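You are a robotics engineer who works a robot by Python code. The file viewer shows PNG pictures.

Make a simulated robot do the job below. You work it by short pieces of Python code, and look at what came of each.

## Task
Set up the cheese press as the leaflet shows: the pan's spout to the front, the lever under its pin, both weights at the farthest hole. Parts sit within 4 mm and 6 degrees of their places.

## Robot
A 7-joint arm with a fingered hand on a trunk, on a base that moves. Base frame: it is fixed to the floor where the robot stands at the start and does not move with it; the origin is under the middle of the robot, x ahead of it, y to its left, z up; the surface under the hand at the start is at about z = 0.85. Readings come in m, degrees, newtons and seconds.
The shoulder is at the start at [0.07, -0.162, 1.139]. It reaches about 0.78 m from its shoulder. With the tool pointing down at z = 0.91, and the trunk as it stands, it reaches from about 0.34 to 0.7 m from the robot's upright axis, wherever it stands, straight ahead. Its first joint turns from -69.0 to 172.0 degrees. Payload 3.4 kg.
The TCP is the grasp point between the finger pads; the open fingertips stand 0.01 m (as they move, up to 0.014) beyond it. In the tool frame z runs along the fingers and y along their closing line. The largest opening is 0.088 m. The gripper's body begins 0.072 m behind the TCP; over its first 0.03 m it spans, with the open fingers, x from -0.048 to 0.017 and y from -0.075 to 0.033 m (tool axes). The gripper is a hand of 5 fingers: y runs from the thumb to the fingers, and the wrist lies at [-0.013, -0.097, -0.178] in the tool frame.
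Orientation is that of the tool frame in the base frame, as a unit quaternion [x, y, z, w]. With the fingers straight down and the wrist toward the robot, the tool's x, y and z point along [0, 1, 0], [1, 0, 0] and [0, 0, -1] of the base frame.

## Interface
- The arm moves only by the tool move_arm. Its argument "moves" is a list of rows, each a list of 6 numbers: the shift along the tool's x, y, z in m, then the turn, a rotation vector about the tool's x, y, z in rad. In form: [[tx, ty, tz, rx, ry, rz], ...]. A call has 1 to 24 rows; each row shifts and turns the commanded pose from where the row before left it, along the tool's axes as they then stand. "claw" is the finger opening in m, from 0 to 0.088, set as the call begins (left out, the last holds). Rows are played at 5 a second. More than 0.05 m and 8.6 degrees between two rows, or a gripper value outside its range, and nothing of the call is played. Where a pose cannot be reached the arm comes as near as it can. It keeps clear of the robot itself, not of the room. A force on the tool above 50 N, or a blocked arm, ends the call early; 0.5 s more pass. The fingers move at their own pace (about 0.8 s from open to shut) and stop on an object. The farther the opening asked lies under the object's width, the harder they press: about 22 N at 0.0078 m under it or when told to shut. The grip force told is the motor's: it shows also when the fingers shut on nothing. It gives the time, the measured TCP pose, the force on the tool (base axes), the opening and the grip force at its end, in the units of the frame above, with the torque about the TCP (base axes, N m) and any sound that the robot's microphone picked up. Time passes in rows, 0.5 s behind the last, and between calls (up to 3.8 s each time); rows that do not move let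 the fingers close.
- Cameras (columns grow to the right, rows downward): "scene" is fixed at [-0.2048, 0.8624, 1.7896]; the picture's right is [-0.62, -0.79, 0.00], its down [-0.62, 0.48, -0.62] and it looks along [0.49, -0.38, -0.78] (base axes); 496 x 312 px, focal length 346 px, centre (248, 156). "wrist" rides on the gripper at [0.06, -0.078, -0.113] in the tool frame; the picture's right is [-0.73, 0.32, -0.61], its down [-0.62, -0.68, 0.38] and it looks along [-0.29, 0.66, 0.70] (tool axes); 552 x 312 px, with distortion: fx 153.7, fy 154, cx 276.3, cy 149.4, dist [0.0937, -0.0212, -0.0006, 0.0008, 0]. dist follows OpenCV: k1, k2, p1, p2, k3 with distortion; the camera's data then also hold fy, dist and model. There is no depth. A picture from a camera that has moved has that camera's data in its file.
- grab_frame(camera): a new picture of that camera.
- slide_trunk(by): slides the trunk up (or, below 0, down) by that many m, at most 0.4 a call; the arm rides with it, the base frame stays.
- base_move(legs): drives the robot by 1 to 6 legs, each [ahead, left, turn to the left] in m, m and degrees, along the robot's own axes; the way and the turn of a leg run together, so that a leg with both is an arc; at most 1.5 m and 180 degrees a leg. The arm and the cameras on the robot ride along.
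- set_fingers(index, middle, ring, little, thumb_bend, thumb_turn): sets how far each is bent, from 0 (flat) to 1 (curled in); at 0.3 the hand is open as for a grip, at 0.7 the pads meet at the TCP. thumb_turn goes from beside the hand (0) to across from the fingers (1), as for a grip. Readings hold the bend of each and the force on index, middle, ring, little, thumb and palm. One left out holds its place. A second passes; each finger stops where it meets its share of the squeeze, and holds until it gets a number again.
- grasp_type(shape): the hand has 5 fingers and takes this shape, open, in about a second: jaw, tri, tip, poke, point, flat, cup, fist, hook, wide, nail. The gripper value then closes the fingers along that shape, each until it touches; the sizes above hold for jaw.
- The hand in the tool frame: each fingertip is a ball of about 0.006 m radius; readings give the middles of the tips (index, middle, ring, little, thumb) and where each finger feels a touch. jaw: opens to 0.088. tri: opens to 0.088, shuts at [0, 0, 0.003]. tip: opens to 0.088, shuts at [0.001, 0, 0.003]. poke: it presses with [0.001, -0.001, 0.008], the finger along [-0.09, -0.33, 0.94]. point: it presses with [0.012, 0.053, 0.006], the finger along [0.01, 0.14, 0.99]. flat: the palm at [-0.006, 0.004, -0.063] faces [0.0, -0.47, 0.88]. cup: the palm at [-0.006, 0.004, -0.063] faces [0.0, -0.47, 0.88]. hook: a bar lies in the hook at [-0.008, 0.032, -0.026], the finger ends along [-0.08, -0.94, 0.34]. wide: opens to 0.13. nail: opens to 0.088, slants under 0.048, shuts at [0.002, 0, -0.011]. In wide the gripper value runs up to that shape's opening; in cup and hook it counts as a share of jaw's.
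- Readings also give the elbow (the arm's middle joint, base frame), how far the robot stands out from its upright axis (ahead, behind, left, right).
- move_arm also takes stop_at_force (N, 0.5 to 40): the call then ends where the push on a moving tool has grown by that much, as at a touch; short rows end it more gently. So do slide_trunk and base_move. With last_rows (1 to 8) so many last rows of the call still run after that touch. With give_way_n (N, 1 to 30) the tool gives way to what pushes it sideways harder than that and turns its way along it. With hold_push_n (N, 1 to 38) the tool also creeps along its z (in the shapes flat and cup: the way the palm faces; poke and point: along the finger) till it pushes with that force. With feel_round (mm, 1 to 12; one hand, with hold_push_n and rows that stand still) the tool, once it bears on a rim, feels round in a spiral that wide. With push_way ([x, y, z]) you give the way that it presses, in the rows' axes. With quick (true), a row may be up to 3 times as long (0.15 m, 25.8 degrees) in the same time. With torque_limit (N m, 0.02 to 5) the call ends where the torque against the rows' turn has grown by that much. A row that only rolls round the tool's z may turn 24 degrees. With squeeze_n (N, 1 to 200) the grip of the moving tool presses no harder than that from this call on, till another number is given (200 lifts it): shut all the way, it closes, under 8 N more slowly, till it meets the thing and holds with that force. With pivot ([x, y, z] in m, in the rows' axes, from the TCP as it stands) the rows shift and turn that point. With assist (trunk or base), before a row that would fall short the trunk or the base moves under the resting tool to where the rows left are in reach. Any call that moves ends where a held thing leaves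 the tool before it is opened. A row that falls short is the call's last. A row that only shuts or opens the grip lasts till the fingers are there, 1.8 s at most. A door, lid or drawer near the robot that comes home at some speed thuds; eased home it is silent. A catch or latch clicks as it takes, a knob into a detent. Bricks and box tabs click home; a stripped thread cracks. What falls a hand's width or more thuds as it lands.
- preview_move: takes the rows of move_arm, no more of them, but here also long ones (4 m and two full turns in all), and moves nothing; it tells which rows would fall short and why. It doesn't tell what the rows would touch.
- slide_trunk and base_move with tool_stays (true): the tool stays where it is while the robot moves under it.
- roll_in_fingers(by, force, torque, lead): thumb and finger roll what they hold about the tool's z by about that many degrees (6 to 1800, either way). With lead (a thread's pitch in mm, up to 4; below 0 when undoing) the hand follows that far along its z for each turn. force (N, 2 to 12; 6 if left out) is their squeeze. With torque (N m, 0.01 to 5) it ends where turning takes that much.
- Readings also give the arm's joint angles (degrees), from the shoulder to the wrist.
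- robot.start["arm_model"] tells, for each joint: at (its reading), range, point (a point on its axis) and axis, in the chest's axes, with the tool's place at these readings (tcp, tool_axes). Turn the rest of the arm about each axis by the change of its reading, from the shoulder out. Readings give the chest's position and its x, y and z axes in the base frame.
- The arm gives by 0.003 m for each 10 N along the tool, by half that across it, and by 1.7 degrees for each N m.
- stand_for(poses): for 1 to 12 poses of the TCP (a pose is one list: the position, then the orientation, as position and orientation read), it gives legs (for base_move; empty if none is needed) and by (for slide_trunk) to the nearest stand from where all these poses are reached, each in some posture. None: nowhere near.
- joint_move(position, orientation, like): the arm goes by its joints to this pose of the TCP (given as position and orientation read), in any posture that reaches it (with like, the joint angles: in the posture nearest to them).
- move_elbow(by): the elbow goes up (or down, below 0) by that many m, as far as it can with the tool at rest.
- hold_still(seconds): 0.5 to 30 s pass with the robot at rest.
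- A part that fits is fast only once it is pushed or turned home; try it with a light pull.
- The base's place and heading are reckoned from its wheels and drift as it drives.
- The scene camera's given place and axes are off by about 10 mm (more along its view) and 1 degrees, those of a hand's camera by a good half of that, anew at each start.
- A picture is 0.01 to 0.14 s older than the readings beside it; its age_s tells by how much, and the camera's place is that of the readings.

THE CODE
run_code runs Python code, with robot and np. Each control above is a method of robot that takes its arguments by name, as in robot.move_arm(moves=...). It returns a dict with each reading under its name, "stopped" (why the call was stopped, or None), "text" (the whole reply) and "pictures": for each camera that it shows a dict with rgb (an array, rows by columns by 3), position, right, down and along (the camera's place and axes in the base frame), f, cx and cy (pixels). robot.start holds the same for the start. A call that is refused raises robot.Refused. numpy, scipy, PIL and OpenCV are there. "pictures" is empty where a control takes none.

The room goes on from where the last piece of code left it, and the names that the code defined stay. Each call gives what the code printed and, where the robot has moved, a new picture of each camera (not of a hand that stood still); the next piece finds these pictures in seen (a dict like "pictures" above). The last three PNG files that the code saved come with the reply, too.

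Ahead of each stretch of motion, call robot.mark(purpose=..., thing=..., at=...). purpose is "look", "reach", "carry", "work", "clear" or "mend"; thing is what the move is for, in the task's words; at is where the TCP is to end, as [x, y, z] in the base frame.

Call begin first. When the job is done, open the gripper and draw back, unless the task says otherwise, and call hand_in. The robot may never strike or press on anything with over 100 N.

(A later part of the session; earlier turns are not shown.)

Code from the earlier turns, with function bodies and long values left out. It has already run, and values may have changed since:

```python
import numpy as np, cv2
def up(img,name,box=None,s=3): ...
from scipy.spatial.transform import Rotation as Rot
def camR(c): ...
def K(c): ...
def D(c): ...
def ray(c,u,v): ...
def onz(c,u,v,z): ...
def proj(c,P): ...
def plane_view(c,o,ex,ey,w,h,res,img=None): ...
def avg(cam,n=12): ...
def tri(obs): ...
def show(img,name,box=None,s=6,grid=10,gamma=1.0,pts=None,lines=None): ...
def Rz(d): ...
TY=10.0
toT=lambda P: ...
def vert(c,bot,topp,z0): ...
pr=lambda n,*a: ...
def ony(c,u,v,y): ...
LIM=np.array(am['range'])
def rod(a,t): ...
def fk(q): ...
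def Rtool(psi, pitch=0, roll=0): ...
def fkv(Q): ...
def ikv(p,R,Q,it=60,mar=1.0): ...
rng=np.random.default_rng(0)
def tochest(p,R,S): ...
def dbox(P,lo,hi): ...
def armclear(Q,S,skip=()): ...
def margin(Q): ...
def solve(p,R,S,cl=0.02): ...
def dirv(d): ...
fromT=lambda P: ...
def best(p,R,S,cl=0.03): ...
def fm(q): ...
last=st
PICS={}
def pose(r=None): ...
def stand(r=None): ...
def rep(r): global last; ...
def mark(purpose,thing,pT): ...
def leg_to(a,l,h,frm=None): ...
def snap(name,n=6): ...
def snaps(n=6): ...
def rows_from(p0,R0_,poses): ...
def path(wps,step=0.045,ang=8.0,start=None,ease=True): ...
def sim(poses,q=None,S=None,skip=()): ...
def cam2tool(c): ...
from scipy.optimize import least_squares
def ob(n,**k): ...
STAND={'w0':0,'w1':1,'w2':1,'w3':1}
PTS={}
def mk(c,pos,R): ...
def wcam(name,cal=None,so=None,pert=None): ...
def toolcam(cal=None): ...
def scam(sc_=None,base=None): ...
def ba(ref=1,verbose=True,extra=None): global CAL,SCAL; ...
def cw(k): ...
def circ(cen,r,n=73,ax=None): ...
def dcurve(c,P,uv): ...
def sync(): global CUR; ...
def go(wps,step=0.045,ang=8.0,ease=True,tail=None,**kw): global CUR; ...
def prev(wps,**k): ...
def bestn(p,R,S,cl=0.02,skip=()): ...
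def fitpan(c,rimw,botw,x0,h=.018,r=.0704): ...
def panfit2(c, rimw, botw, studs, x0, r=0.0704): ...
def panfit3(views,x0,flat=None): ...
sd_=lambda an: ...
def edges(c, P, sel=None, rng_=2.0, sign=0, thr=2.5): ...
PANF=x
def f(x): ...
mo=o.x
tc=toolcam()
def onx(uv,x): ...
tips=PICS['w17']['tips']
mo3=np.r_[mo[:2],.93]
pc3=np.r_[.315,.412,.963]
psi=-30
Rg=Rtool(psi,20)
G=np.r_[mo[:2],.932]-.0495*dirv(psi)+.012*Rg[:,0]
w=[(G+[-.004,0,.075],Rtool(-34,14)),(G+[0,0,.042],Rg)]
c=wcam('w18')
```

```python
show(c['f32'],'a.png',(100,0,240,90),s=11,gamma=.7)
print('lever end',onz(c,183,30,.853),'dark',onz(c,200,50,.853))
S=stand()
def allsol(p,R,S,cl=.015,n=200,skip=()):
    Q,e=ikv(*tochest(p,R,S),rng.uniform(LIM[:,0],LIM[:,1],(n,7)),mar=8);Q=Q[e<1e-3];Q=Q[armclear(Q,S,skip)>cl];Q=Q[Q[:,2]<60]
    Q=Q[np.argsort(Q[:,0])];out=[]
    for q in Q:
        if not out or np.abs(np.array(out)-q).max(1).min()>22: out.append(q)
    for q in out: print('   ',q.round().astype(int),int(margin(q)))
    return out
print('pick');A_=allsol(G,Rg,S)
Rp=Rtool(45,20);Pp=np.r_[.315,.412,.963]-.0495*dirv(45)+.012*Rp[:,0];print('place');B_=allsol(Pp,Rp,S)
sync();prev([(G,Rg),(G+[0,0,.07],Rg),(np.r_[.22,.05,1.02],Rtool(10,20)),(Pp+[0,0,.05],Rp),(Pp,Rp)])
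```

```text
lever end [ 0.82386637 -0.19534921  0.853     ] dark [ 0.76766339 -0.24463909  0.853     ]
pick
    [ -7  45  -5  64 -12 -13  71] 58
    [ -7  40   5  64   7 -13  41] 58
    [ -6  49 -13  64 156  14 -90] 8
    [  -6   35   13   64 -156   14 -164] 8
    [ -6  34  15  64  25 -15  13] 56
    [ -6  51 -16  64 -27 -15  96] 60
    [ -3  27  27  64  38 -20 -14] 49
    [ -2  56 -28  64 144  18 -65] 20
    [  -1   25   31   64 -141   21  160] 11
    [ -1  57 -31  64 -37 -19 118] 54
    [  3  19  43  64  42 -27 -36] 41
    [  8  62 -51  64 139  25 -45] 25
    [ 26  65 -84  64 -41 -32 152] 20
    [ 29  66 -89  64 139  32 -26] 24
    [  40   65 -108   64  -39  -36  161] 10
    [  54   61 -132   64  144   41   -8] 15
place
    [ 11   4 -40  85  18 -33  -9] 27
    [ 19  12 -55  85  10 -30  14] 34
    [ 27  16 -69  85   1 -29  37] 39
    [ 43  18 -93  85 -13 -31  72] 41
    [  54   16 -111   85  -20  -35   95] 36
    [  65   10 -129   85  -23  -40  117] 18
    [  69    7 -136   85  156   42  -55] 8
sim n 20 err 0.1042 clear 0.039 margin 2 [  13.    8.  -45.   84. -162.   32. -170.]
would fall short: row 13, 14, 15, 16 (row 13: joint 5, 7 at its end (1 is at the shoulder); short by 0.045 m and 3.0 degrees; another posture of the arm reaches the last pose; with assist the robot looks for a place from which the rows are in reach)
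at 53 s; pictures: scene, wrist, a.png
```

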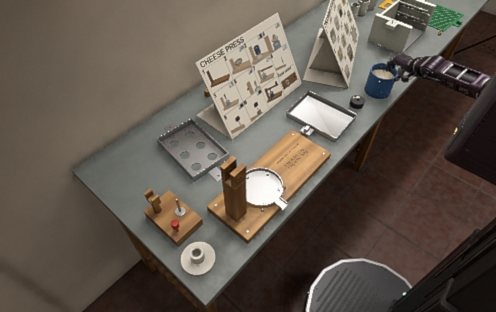

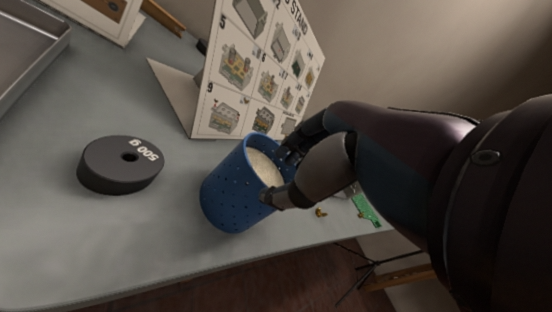

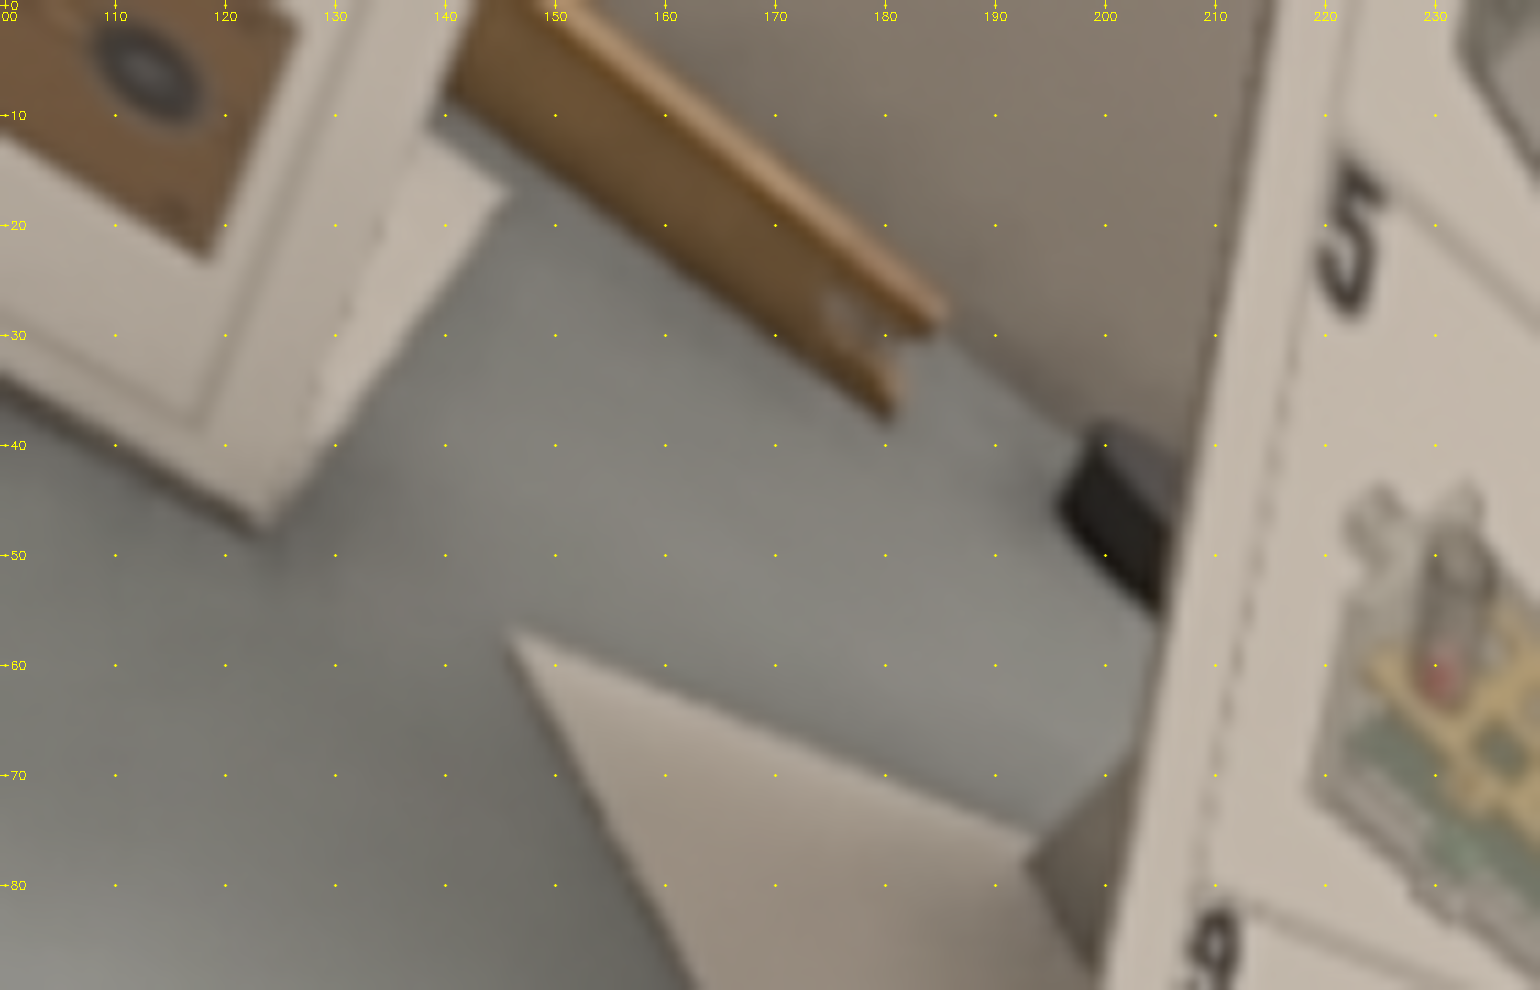

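```python
def jpath(qa,qb,S,n=21):
    Q=np.linspace(qa,qb,n);P,R,ps,_=fkv(Q);return P@Rz(S[2]).T+[S[0],S[1],S[3]],Rz(S[2])@R,Q
qa=np.array(last['joint angles']);Pt=G+[0,0,.05]
for seed in ([-12,39,15,77,15,-22,30],[-10,50,-10,77,-20,-22,85],[-5,30,30,77,40,-25,-15],[5,65,-50,77,-40,-28,130]):
    qb=ikv(*tochest(Pt,Rg,S),np.array([seed],float))[0][0];P,R,Q=jpath(qa,qb,S);print(qb.round(),'min z %.3f'%P[:,2].min(),P[::4].round(3).tolist())
```

```text
[-13.  40.  14.  78.  17. -23.  30.] min z 0.977 [[0.239, -0.258, 0.977], [0.286, -0.212, 1.029], [0.297, -0.242, 1.09], [0.272, -0.298, 1.087], [0.245, -0.308, 1.03], [0.24, -0.257, 0.982]]
[-13.  58. -11.  78. -12. -22.  86.] min z 0.977 [[0.239, -0.258, 0.977], [0.287, -0.206, 1.022], [0.304, -0.22, 1.069], [0.291, -0.26, 1.063], [0.265, -0.273, 1.019], [0.24, -0.257, 0.982]]
[ -4.  24.  35.  78.  31. -32. -10.] min z 0.977 [[0.239, -0.258, 0.977], [0.293, -0.221, 1.047], [0.292, -0.27, 1.121], [0.245, -0.339, 1.109], [0.216, -0.338, 1.03], [0.24, -0.257, 0.982]]
[  6.  72. -51.  78. -29. -29. 127.] min z 0.977 [[0.239, -0.258, 0.977], [0.31, -0.177, 1.025], [0.337, -0.17, 1.065], [0.327, -0.202, 1.048], [0.288, -0.228, 1.005], [0.24, -0.257, 0.982]]
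at 53 s; pictures: none, as the robot has not moved
```

```python
def quat(R): return [float(v) for v in Rot.from_matrix(Rz(TY)@R).as_quat()]
def jmove(p,R,like): return rep(robot.joint_move(position=[float(v) for v in fromT(p)],orientation=quat(R),like=[float(v) for v in like]))
jmove(G+[0,0,.045],Rg,[-13,58,-11,78,-12,-22,86]);print(last['fingertips'])
sync();prev([(G,Rg),(G+[0,0,.07],Rg),(np.r_[.22,.05,1.02],Rtool(10,20)),(Pp+[0,0,.05],Rp),(Pp,Rp)])
c=snap('w19');STAND['w19']=2;c=wcam('w19');show(c['f32'],'a.png',(160,100,360,260),s=6,gamma=.7,lines=[proj(c,circ(mo[:3],mo[3])),proj(c,circ([mo[0],mo[1],mo[4]],mo[3]))])
```

```text
t 57.2 stop None p [ 0.2402 -0.2579  0.9763] psi -30.0 z [ 0.298 -0.169 -0.939] F [ 0.8  0.3 -0.2] T [-0.04  0.03  0.02] w 0.0275 gf 0.1
   q [-14.1, 55.1, -6.9, 77.3, -9.4, -21.3, 79.9] S [-0.18   0.268  0.865  1.425] ff [0.0, 0.0, 0.0, 0.0, 0.0, 0.0]
[[0.0047, 0.0209, 0.0039], [-0.0085, 0.0204, 0.0037], [-0.0227, 0.0213, -0.0002], [-0.036, 0.0239, -0.0099], [0.0003, -0.0217, 0.0036]]
sim n 20 err 0.0000 clear 0.089 margin 23 [ 25.  15. -66.  85.   3. -29.  32.]
every row is in reach
at 57 s; pictures: scene, wrist, a.png
```

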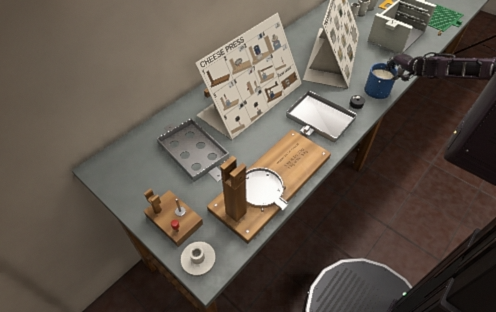

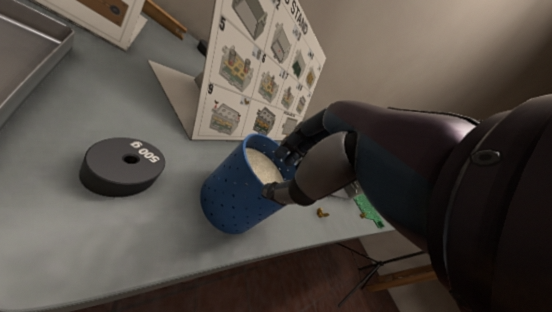

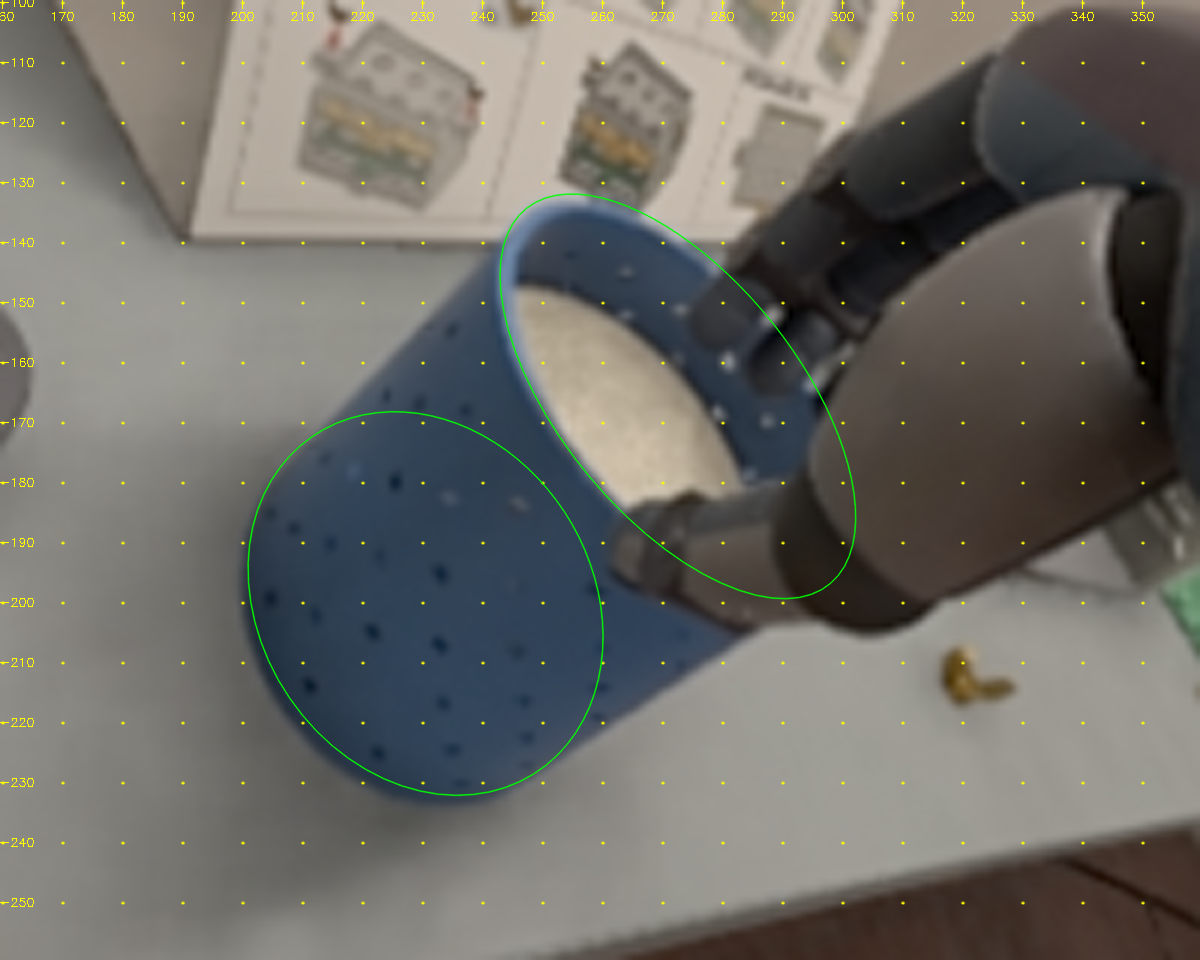

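```python
G2=G-.001*dirv(-30);G2[2]=.9295
r=go([(G2,Rg)],step=.005,ease=False,stop_at_force=3)
c=snap('w20');STAND['w20']=2;c=wcam('w20');print(c['tcp'])
ok=np.abs(c['f32'][225:245,225:245]).mean()
show(c['f32'],'a.png',(160,100,360,280),s=6,gamma=.7,lines=[proj(c,circ(mo[:3],mo[3])),proj(c,circ([mo[0],mo[1],mo[4]],mo[3]))])
if last['position'][2]<.936 and max(last['finger forces'])<3:
    rep(robot.move_arm(moves=[[0]*6]*2,claw=0.0));print(last['fingertips'])
    c=snap('w21');STAND['w21']=2;c=wcam('w21');show(c['f32'],'b.png',(160,100,360,280),s=6,gamma=.7,lines=[proj(c,circ(mo[:3],mo[3])),proj(c,circ([mo[0],mo[1],mo[4]],mo[3]))])
```

```text
t 59.6 stop None p [ 0.2393 -0.2571  0.9306] psi -29.9 z [ 0.296 -0.179 -0.938] F [-0.3  0.5 -0.8] T [ 0.02 -0.03  0.  ] w 0.0275 gf 0.0
   q [-7.9, 46.1, -5.9, 64.9, -17.1, -13.7, 76.8] S [-0.18   0.268  0.865  1.425] ff [0.0, 0.0, 0.0, 0.0, 0.0, 0.1]
    ["joints allow a turn about the tool's z of: [130.0, -60.0]"]
   err mm [-0.1 -0.3  1.1] deg 0.5
[ 0.23930754 -0.25825584  0.93053921]
t 61.4 stop None p [ 0.239  -0.2574  0.931 ] psi -29.9 z [ 0.296 -0.177 -0.939] F [ 0.7 -0.5  1.6] T [0.16 0.17 0.  ] w 0.0 gf 17.5
   q [-7.8, 46.6, -6.5, 65.1, -16.4, -14.0, 76.9] S [-0.18   0.268  0.859  1.425] ff [16.1, 2.2, 5.3, 1.4, 21.0, 0.0]
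    ['mean force: [0.76, -0.51, 0.76]', 'touch: [[0.0104, 0.0003, 0.0021], [-0.0093, -0.0029, -0.0011], [-0.0248, -0.0002, 0.0009], [-0.0361, 0.0132, -0.0123], [0.0007, -0.006, 0.0035]]', "joints allow a turn about the tool's z of: [130.0, -60.0]"]
[[0.0105, 0.0033, 0.0045], [-0.0072, 0.0013, 0.0014], [-0.0229, 0.003, 0.0012], [-0.0351, 0.0147, -0.0095], [0.0028, -0.0091, 0.0032]]
at 61 s; pictures: scene, wrist, a.png, b.png
```

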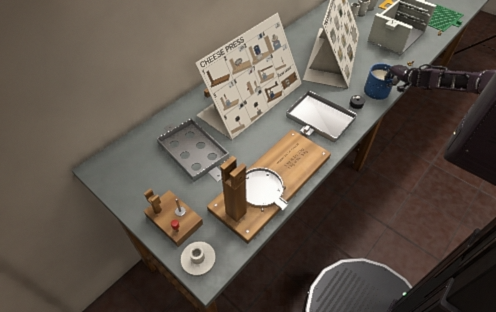

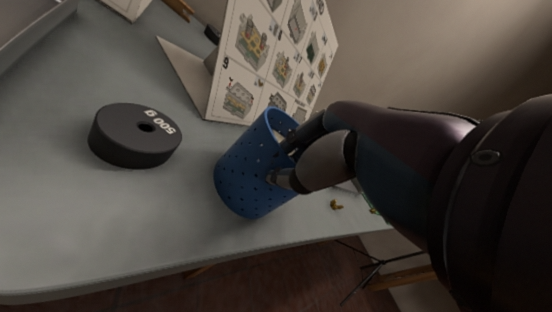

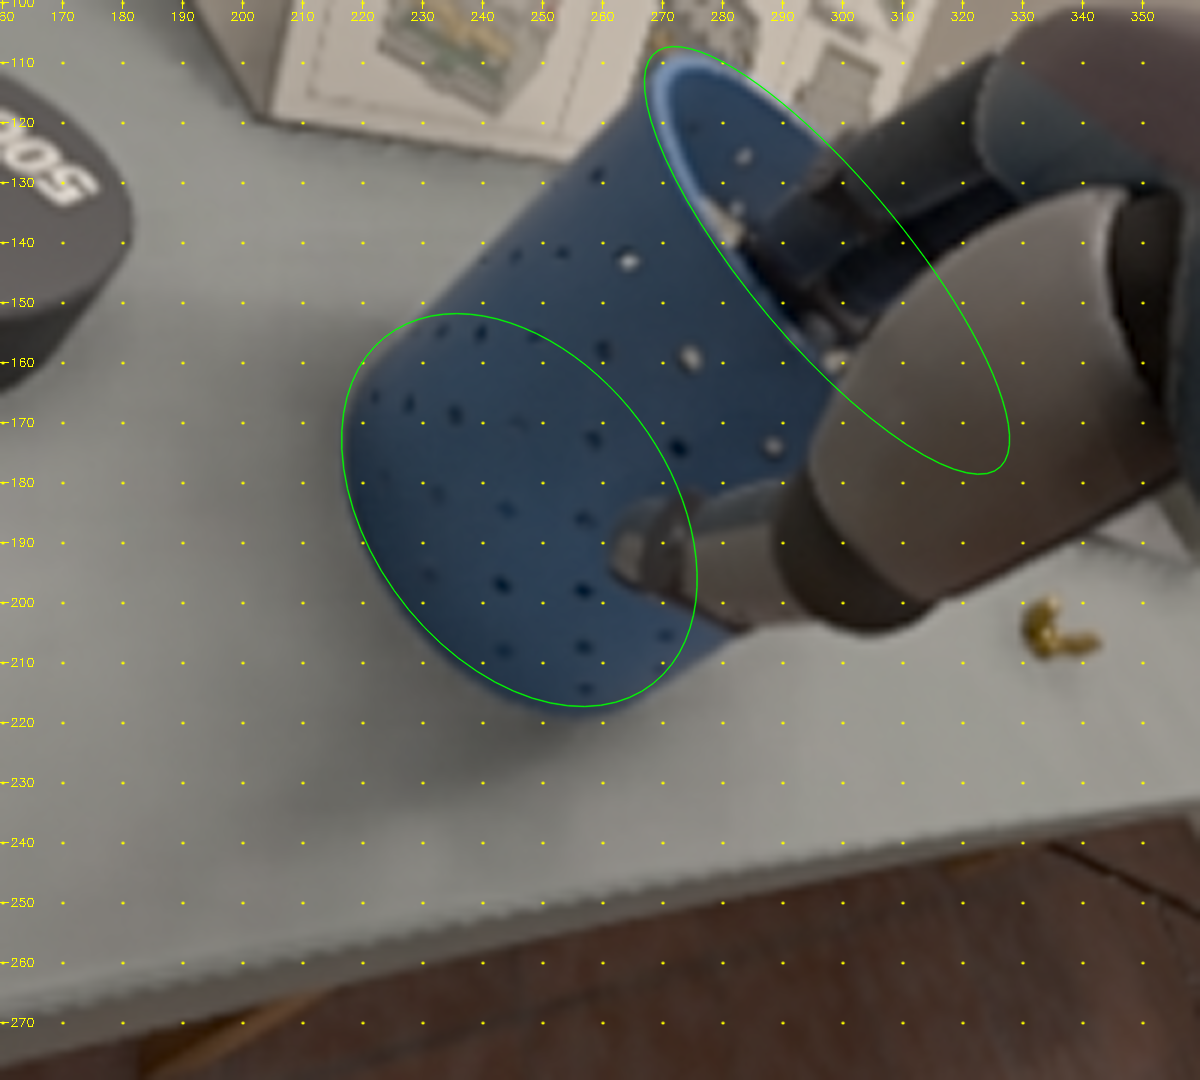

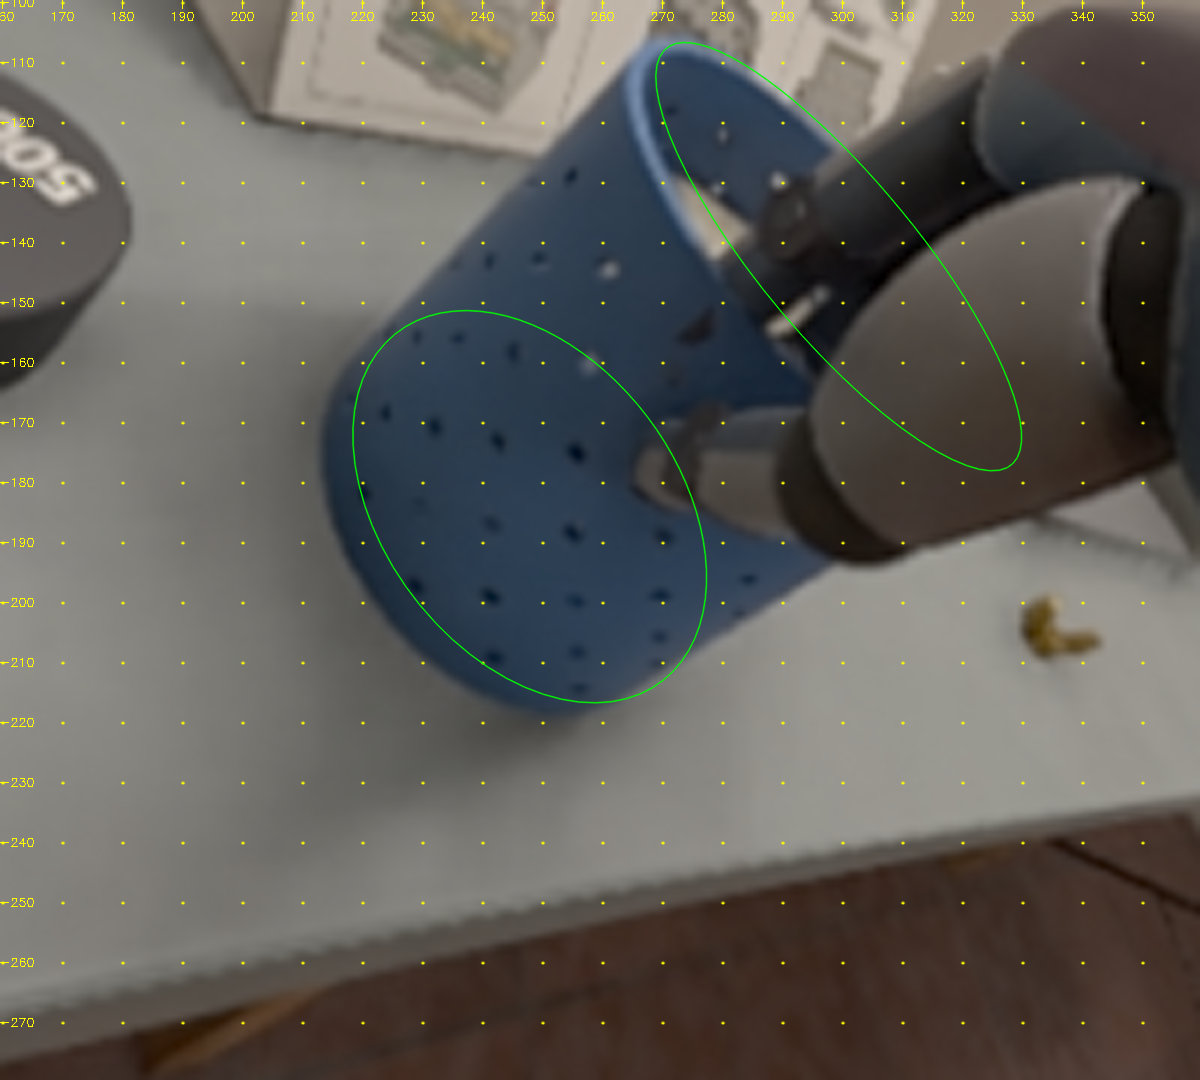

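```python
sync();p0,R0_=CUR
mark('carry','mould',Pp)
go([(p0+[0,0,.035],R0_)],step=.005,ease=False);print(last['fingertips'])
c=snap('w22');STAND['w22']=2;c=wcam('w22');print(c['tcp']);show(c['f32'],'a.png',(190,90,340,240),s=8,gamma=.7)
s4=snaps();show(s4['f32'],'b.png',(340,40,440,120),s=10,gamma=.7)
```

```text
t 64.0 stop None p [ 0.2396 -0.2581  0.9672] psi -29.9 z [ 0.296 -0.177 -0.939] F [-0.4  0.6 -5.8] T [ 0.21  0.2  -0.02] w 0.0 gf 21.7
   q [-13.0, 54.0, -8.3, 75.4, -13.2, -20.5, 82.4] S [-0.18   0.266  0.865  1.425] ff [16.9, 2.1, 4.6, 1.5, 23.1, 0.0]
    ['touch: [[0.009, 0.0097, -0.0146], [-0.008, -0.0015, 0.0009], [-0.0233, -0.0009, -0.0008], [-0.035, 0.0116, -0.0114], [0.0014, -0.0057, 0.0032]]', "joints allow a turn about the tool's z of: [150.0, -90.0]"]
   err mm [ 0.1 -0.8  3.5] deg 0.4
[[0.006, 0.0048, 0.004], [-0.0082, 0.0014, 0.0018], [-0.0225, 0.0015, -0.0004], [-0.0354, 0.0148, -0.0109], [0.0023, -0.0072, 0.0023]]
[ 0.24124598 -0.25811839  0.96648653]
at 64 s; pictures: scene, wrist, a.png, b.png
```

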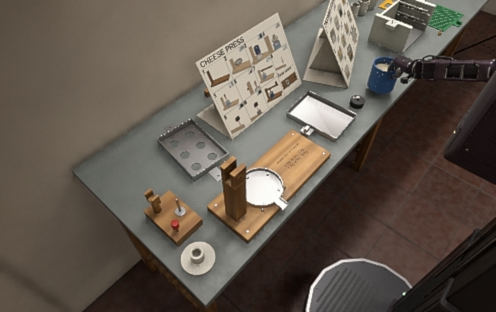

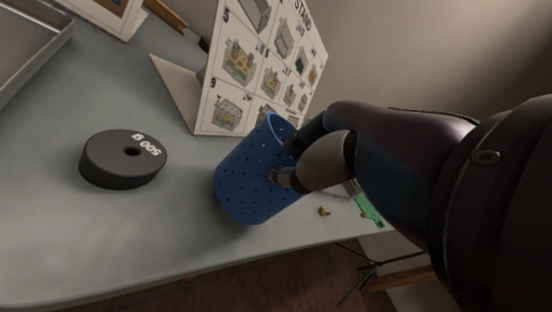

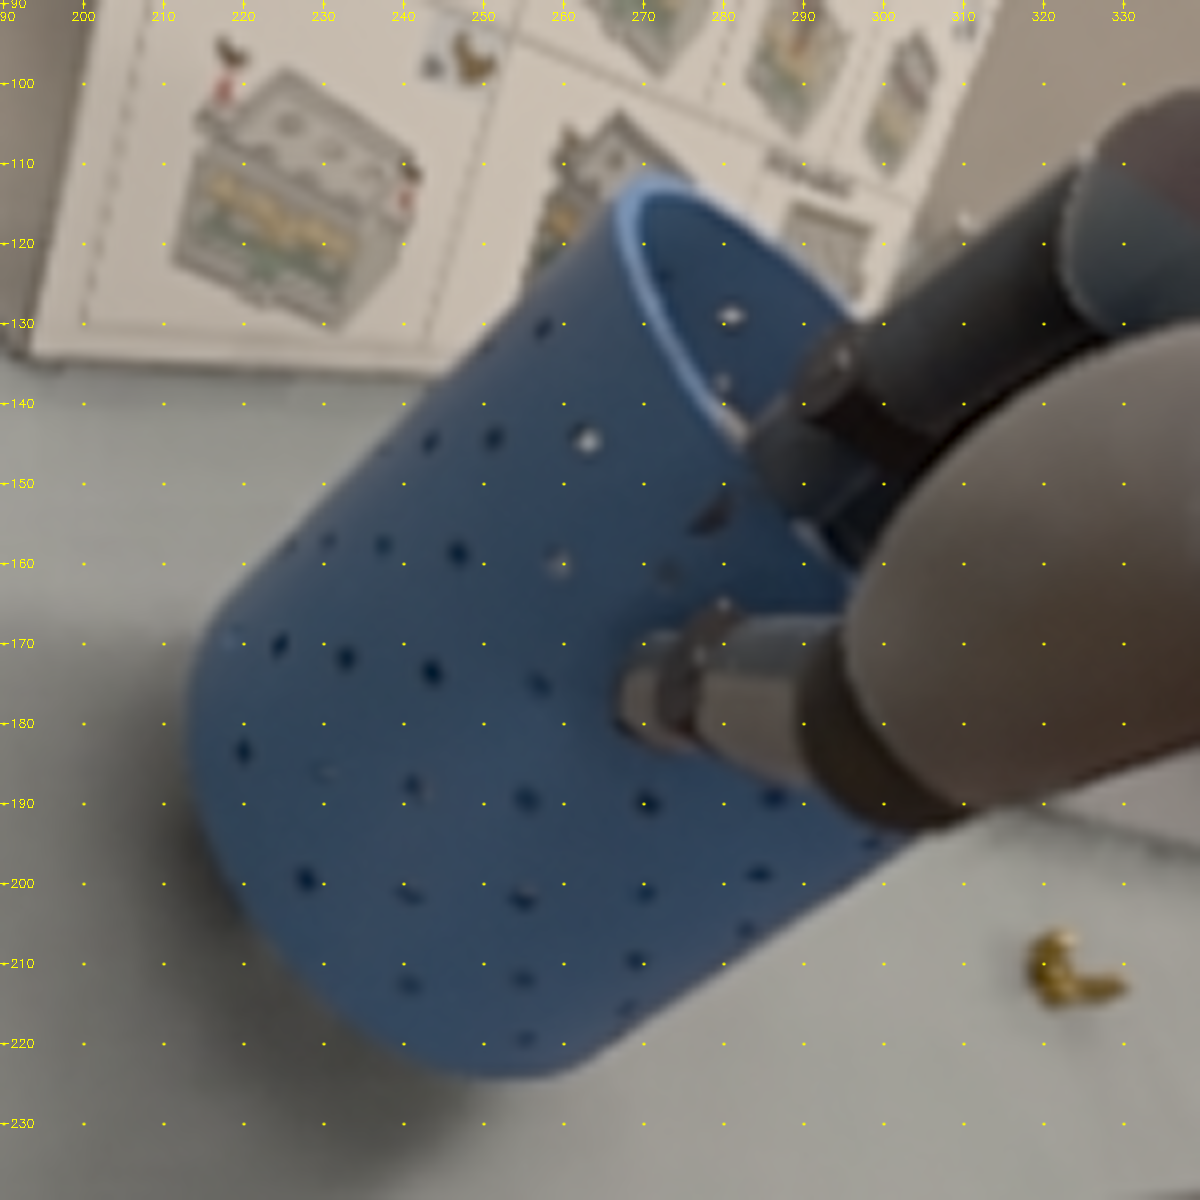

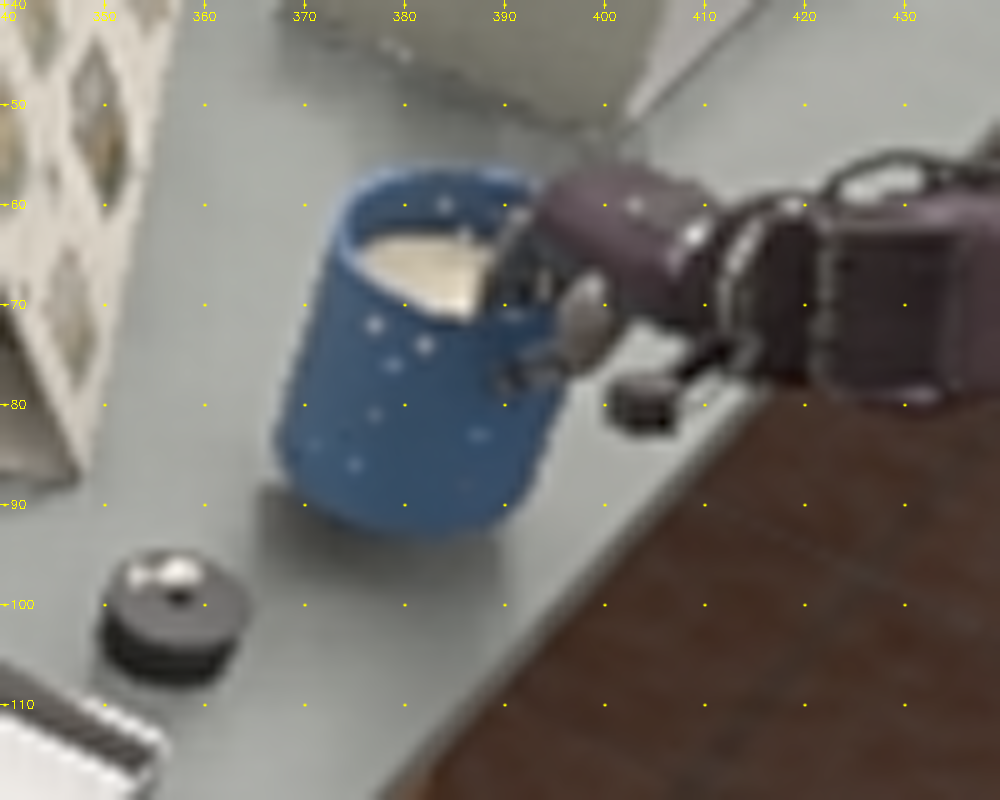

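```python
def cylmodel(c,x,r,h):
    A=Rot.from_rotvec([x[3],x[4],0]).as_matrix();top=np.array(x[:3]);ax=A[:,2];bot=top-h*ax
    v=np.array(c['position'])-top;v-=ax*(v@ax);d=np.linalg.norm(v);v/=d;w_=np.cross(ax,v);ca=r/d;sa=np.sqrt(1-ca*ca)
    L=[np.linspace(top,bot,12)+r*(ca*v+s*sa*w_) for s in (1,-1)]
    return circ(top,r,ax=A),circ(bot,r,ax=A),L,ax,bot
def cylfit(views,x0,r,h,upright=False):
    def f(x):
        out=[]
        for c,tp,bt,sl,wt in views:
            a,b,L,ax,bot=cylmodel(c,x,r,h)
            if tp: out.append(wt*dcurve(c,a,tp))
            if bt: out.append(wt*dcurve(c,b,bt))
            if sl:
                d=np.array([dcurve(c,l,sl) for l in L]);out.append(wt*d[np.abs(d).argmin(0),np.arange(len(sl))])
        if upright: out.append(x[3:5]/.002)
        return np.concatenate(out)
    o=least_squares(f,x0,x_scale=[.001]*3+[.01]*2,loss='soft_l1');a,b,L,ax,bot=cylmodel(views[0][0],o.x,r,h)
    print('top',o.x[:3].round(4),'bottom',bot.round(4),'axis',ax.round(3),'tilt %.1f rms %.2f'%(np.degrees(np.arccos(ax[2])),o.fun.std()));return o.x,ax,bot,[a,b]+L
MR_,MH=.052,.098
c=wcam('w22')
mv=(c,[(266.3,117),(267.5,112.5),(271,110.8),(278,113),(287,120),(295,127),(268.5,126),(273,135),(279,144)],[(213,180),(214,192),(219,203),(228,213),(240,221.5),(252,224.7)],[(255,127),(245,136.8),(230,151.5),(220,162),(270,218),(285,207.5),(300,197)],1)
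x,ax,bot,L=cylfit([mv],[.28,-.29,.985,0,0],MR_,MH)
MT=c['Rt'].T@(bot-c['tcp']);MA=c['Rt'].T@ax;print('in tool bottom',MT,'axis',MA,'top',c['Rt'].T@(x[:3]-c['tcp']))
show(c['f32'],'a.png',(190,90,340,240),s=8,gamma=.7,lines=[proj(c,l) for l in L])
def level(psi,axT):
    # tool orientation with heading psi in which tool-frame axis axT points up
    R=Rtool(psi,np.degrees(np.arctan2(axT[1],-axT[2])));v=R@axT;k=np.cross(v,[0,0,1]);return Rot.from_rotvec(k/np.linalg.norm(k)*np.arcsin(np.linalg.norm(k))).as_matrix()@R
Rp=level(45,MA);print(Rp.round(3))
Pp=np.array([.3153,.4122,.883])-Rp@MT;print(Pp)
sync();prev([(CUR[0]+[-.005,.03,.05],Rtool(-25,24)),(np.r_[.22,.05,1.03],level(10,MA)),(Pp+[-.01,-.04,.055],Rp),(Pp,Rp)])
```

```text
top [ 0.2744 -0.2915  0.9831] bottom [ 0.2712 -0.2882  0.8852] axis [ 0.033 -0.034  0.999] tilt 2.7 rms 0.60
in tool bottom [-0.01081054  0.01073589  0.09039245] axis [-0.01782091  0.38352983 -0.92335653] top [-1.25569864e-02  4.83218165e-02 -9.64945857e-05]
[[-0.707  0.648  0.283]
 [ 0.707  0.658  0.26 ]
 [-0.018  0.384 -0.923]]
[0.27512826 0.38931431 0.96215427]
sim n 17 err 0.0000 clear 0.087 margin 22 [ 25.  14. -66.  83.  -2. -26.  34.]
every row is in reach
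at 64 s; pictures: scene, wrist, a.png
```

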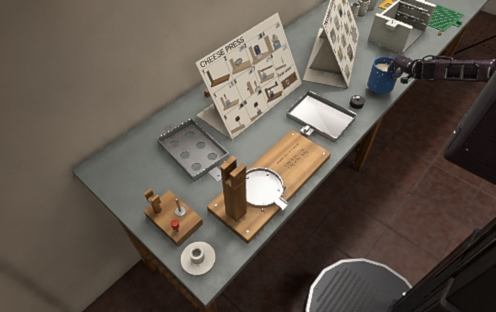

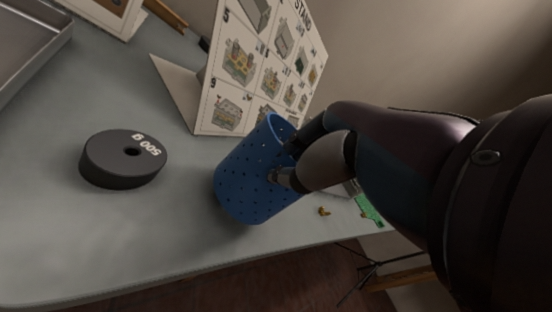

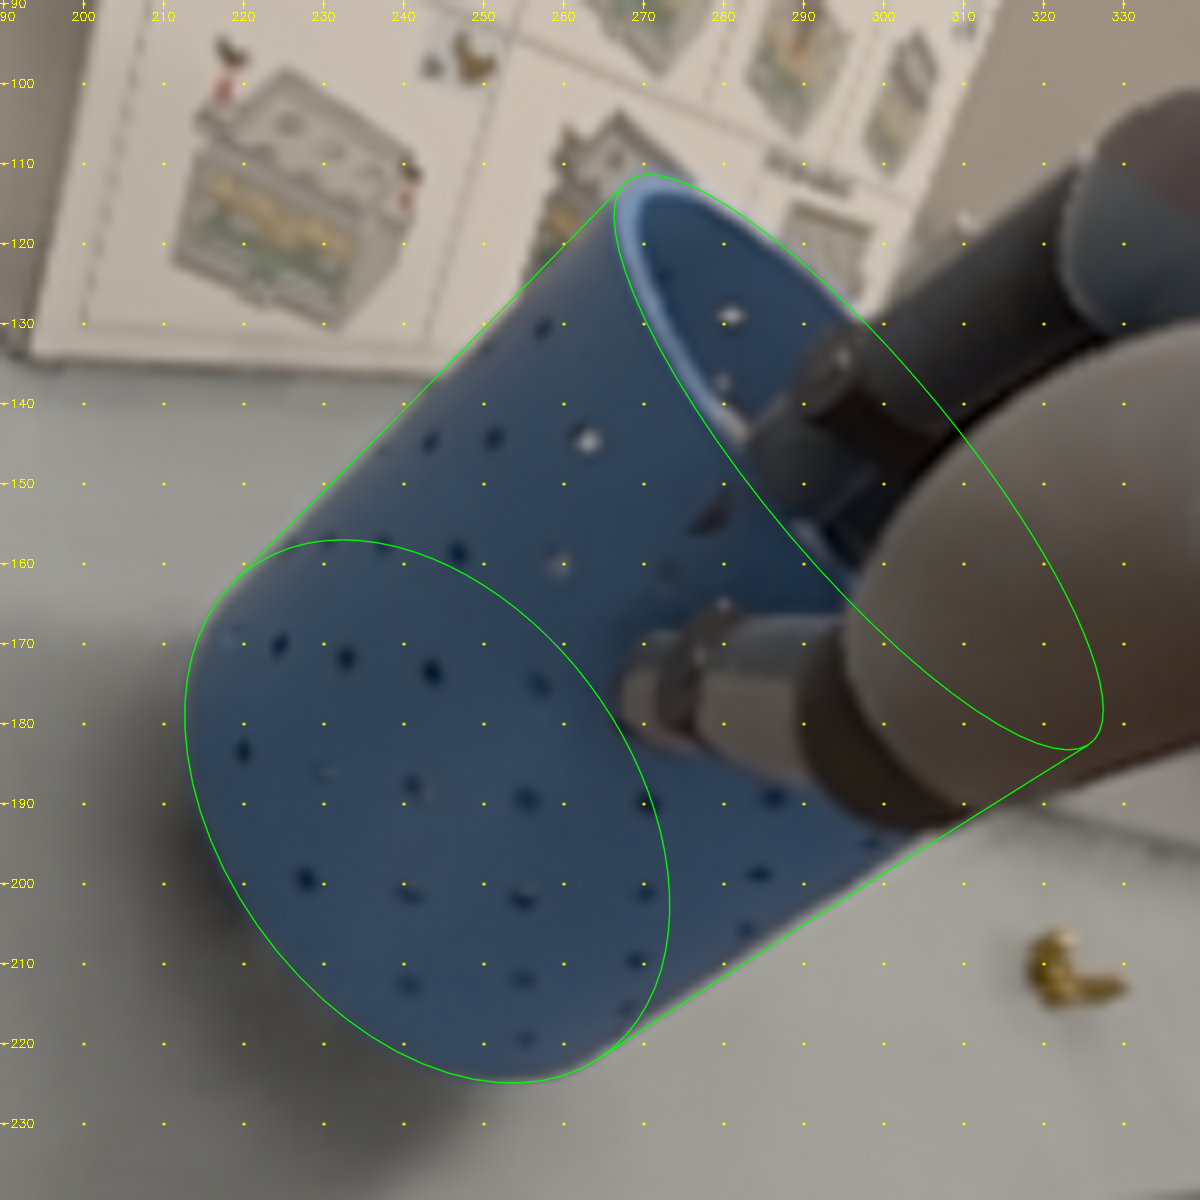

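```python
go([(CUR[0]+[-.005,.03,.045],level(-25,MA)),(np.r_[.225,.05,1.025],level(10,MA)),(Pp+[-.015,-.13,.06],level(36,MA))],step=.035,ang=6)
c=snap('w23');STAND['w23']=2;show(c['f32'],'a.png',s=3,gamma=.7,grid=20);print(last['fingertips'])
```

```text
t 67.9 stop None p [0.2612 0.2609 1.0221] psi 36.7 z [ 0.326  0.197 -0.925] F [ 0.3  0.  -5.9] T [-0.08  0.28 -0.01] w 0.0 gf 22.3
   q [17.3, 36.2, -57.2, 110.9, -1.1, -37.2, 39.4] S [-0.179  0.269  0.865  1.424] ff [16.7, 1.7, 5.2, 1.3, 24.5, 0.1]
    ['touch: [[0.0088, 0.0092, -0.0146], [-0.0091, -0.0021, 0.0009], [-0.0222, -0.0007, -0.0007], [-0.0358, 0.0114, -0.0116], [-0.0006, -0.0056, 0.0042]]', "joints allow a turn about the tool's z of: [80.0, -270.0]"]
   err mm [ 1.   1.6 -0.1] deg 1.0
[[0.006, 0.0048, 0.004], [-0.0092, 0.0023, 0.0029], [-0.0225, 0.0015, -0.0004], [-0.0341, 0.0143, -0.0102], [0.0012, -0.0075, 0.0022]]
at 68 s; pictures: scene, wrist, a.png
```

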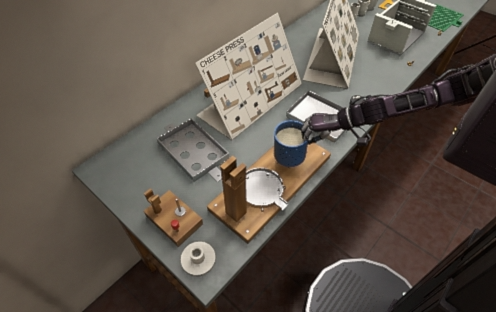

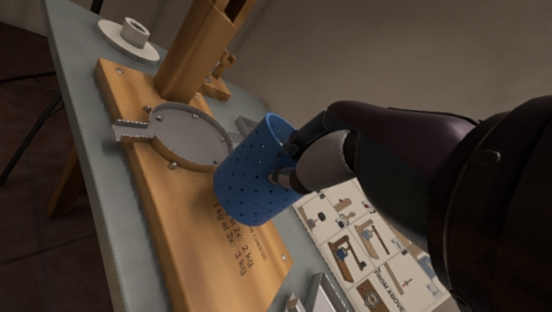

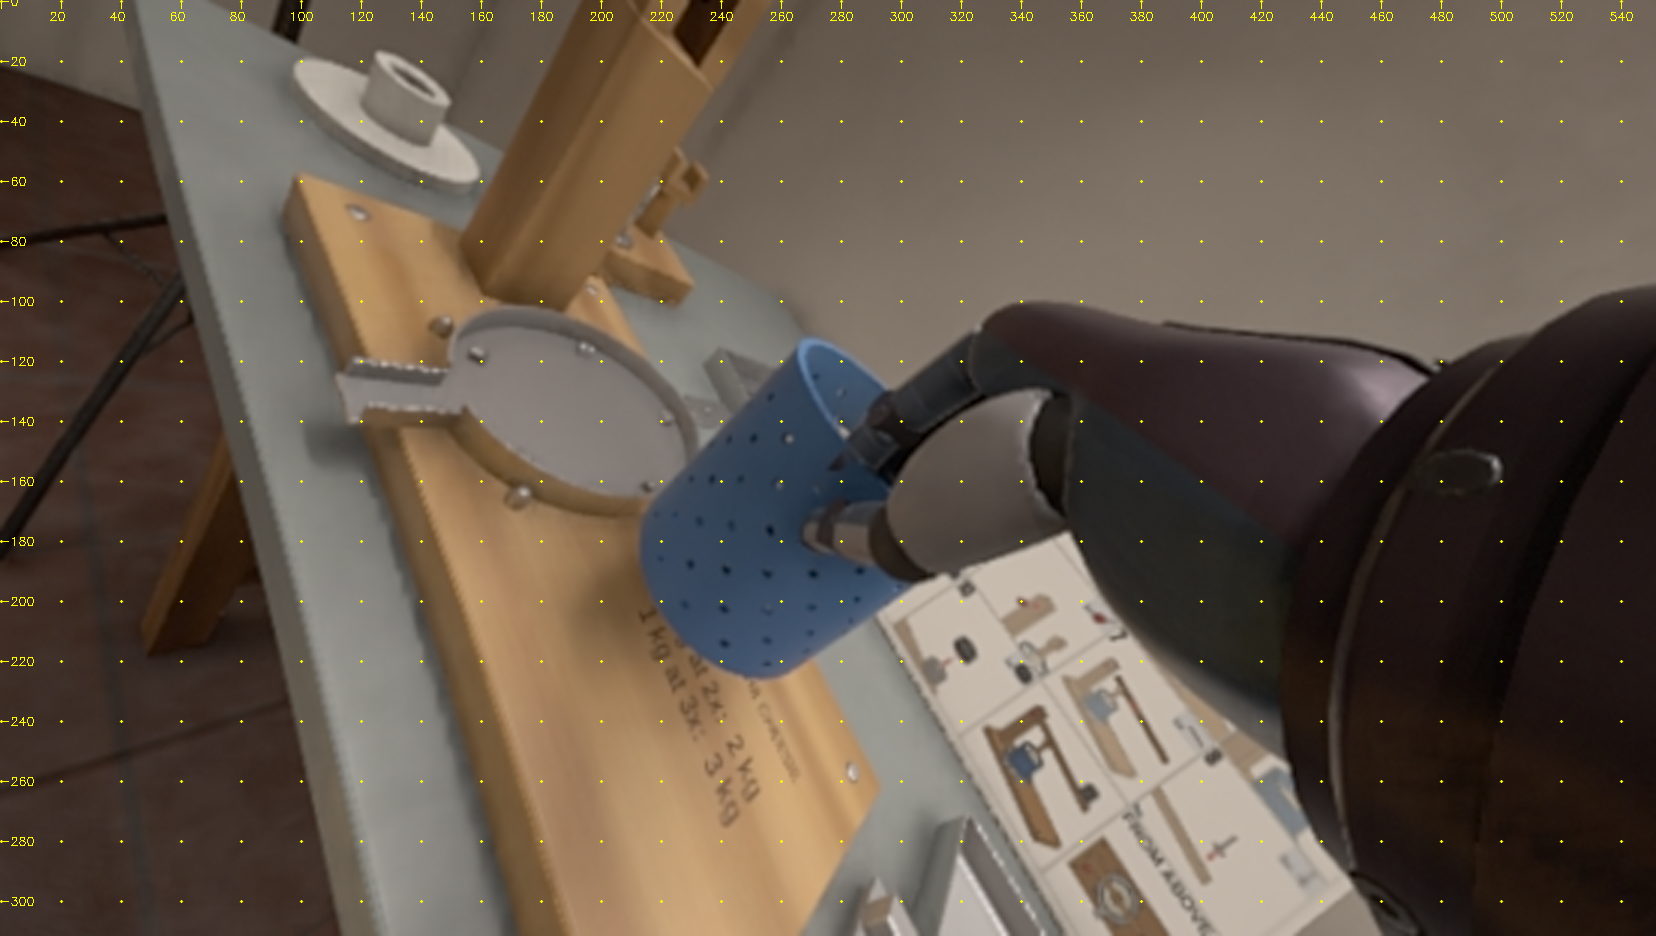

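```python
c=wcam('w23');names=['s1','s4','c1','c4','st2','pFR','pBR','BRt','tabh','lf1']
show(c['f32'],'a.png',(90,45,250,185),s=9,gamma=.7,pts=[proj(c,PTS[n])[0] for n in names],lines=[proj(c,circ(PANF[:3],.07))])
show(c['f32'],'b.png',(195,100,315,280),s=7,gamma=.7,pts=[proj(c,PTS[n])[0] for n in names])
```

```text
at 68 s; pictures: a.png, b.png
```

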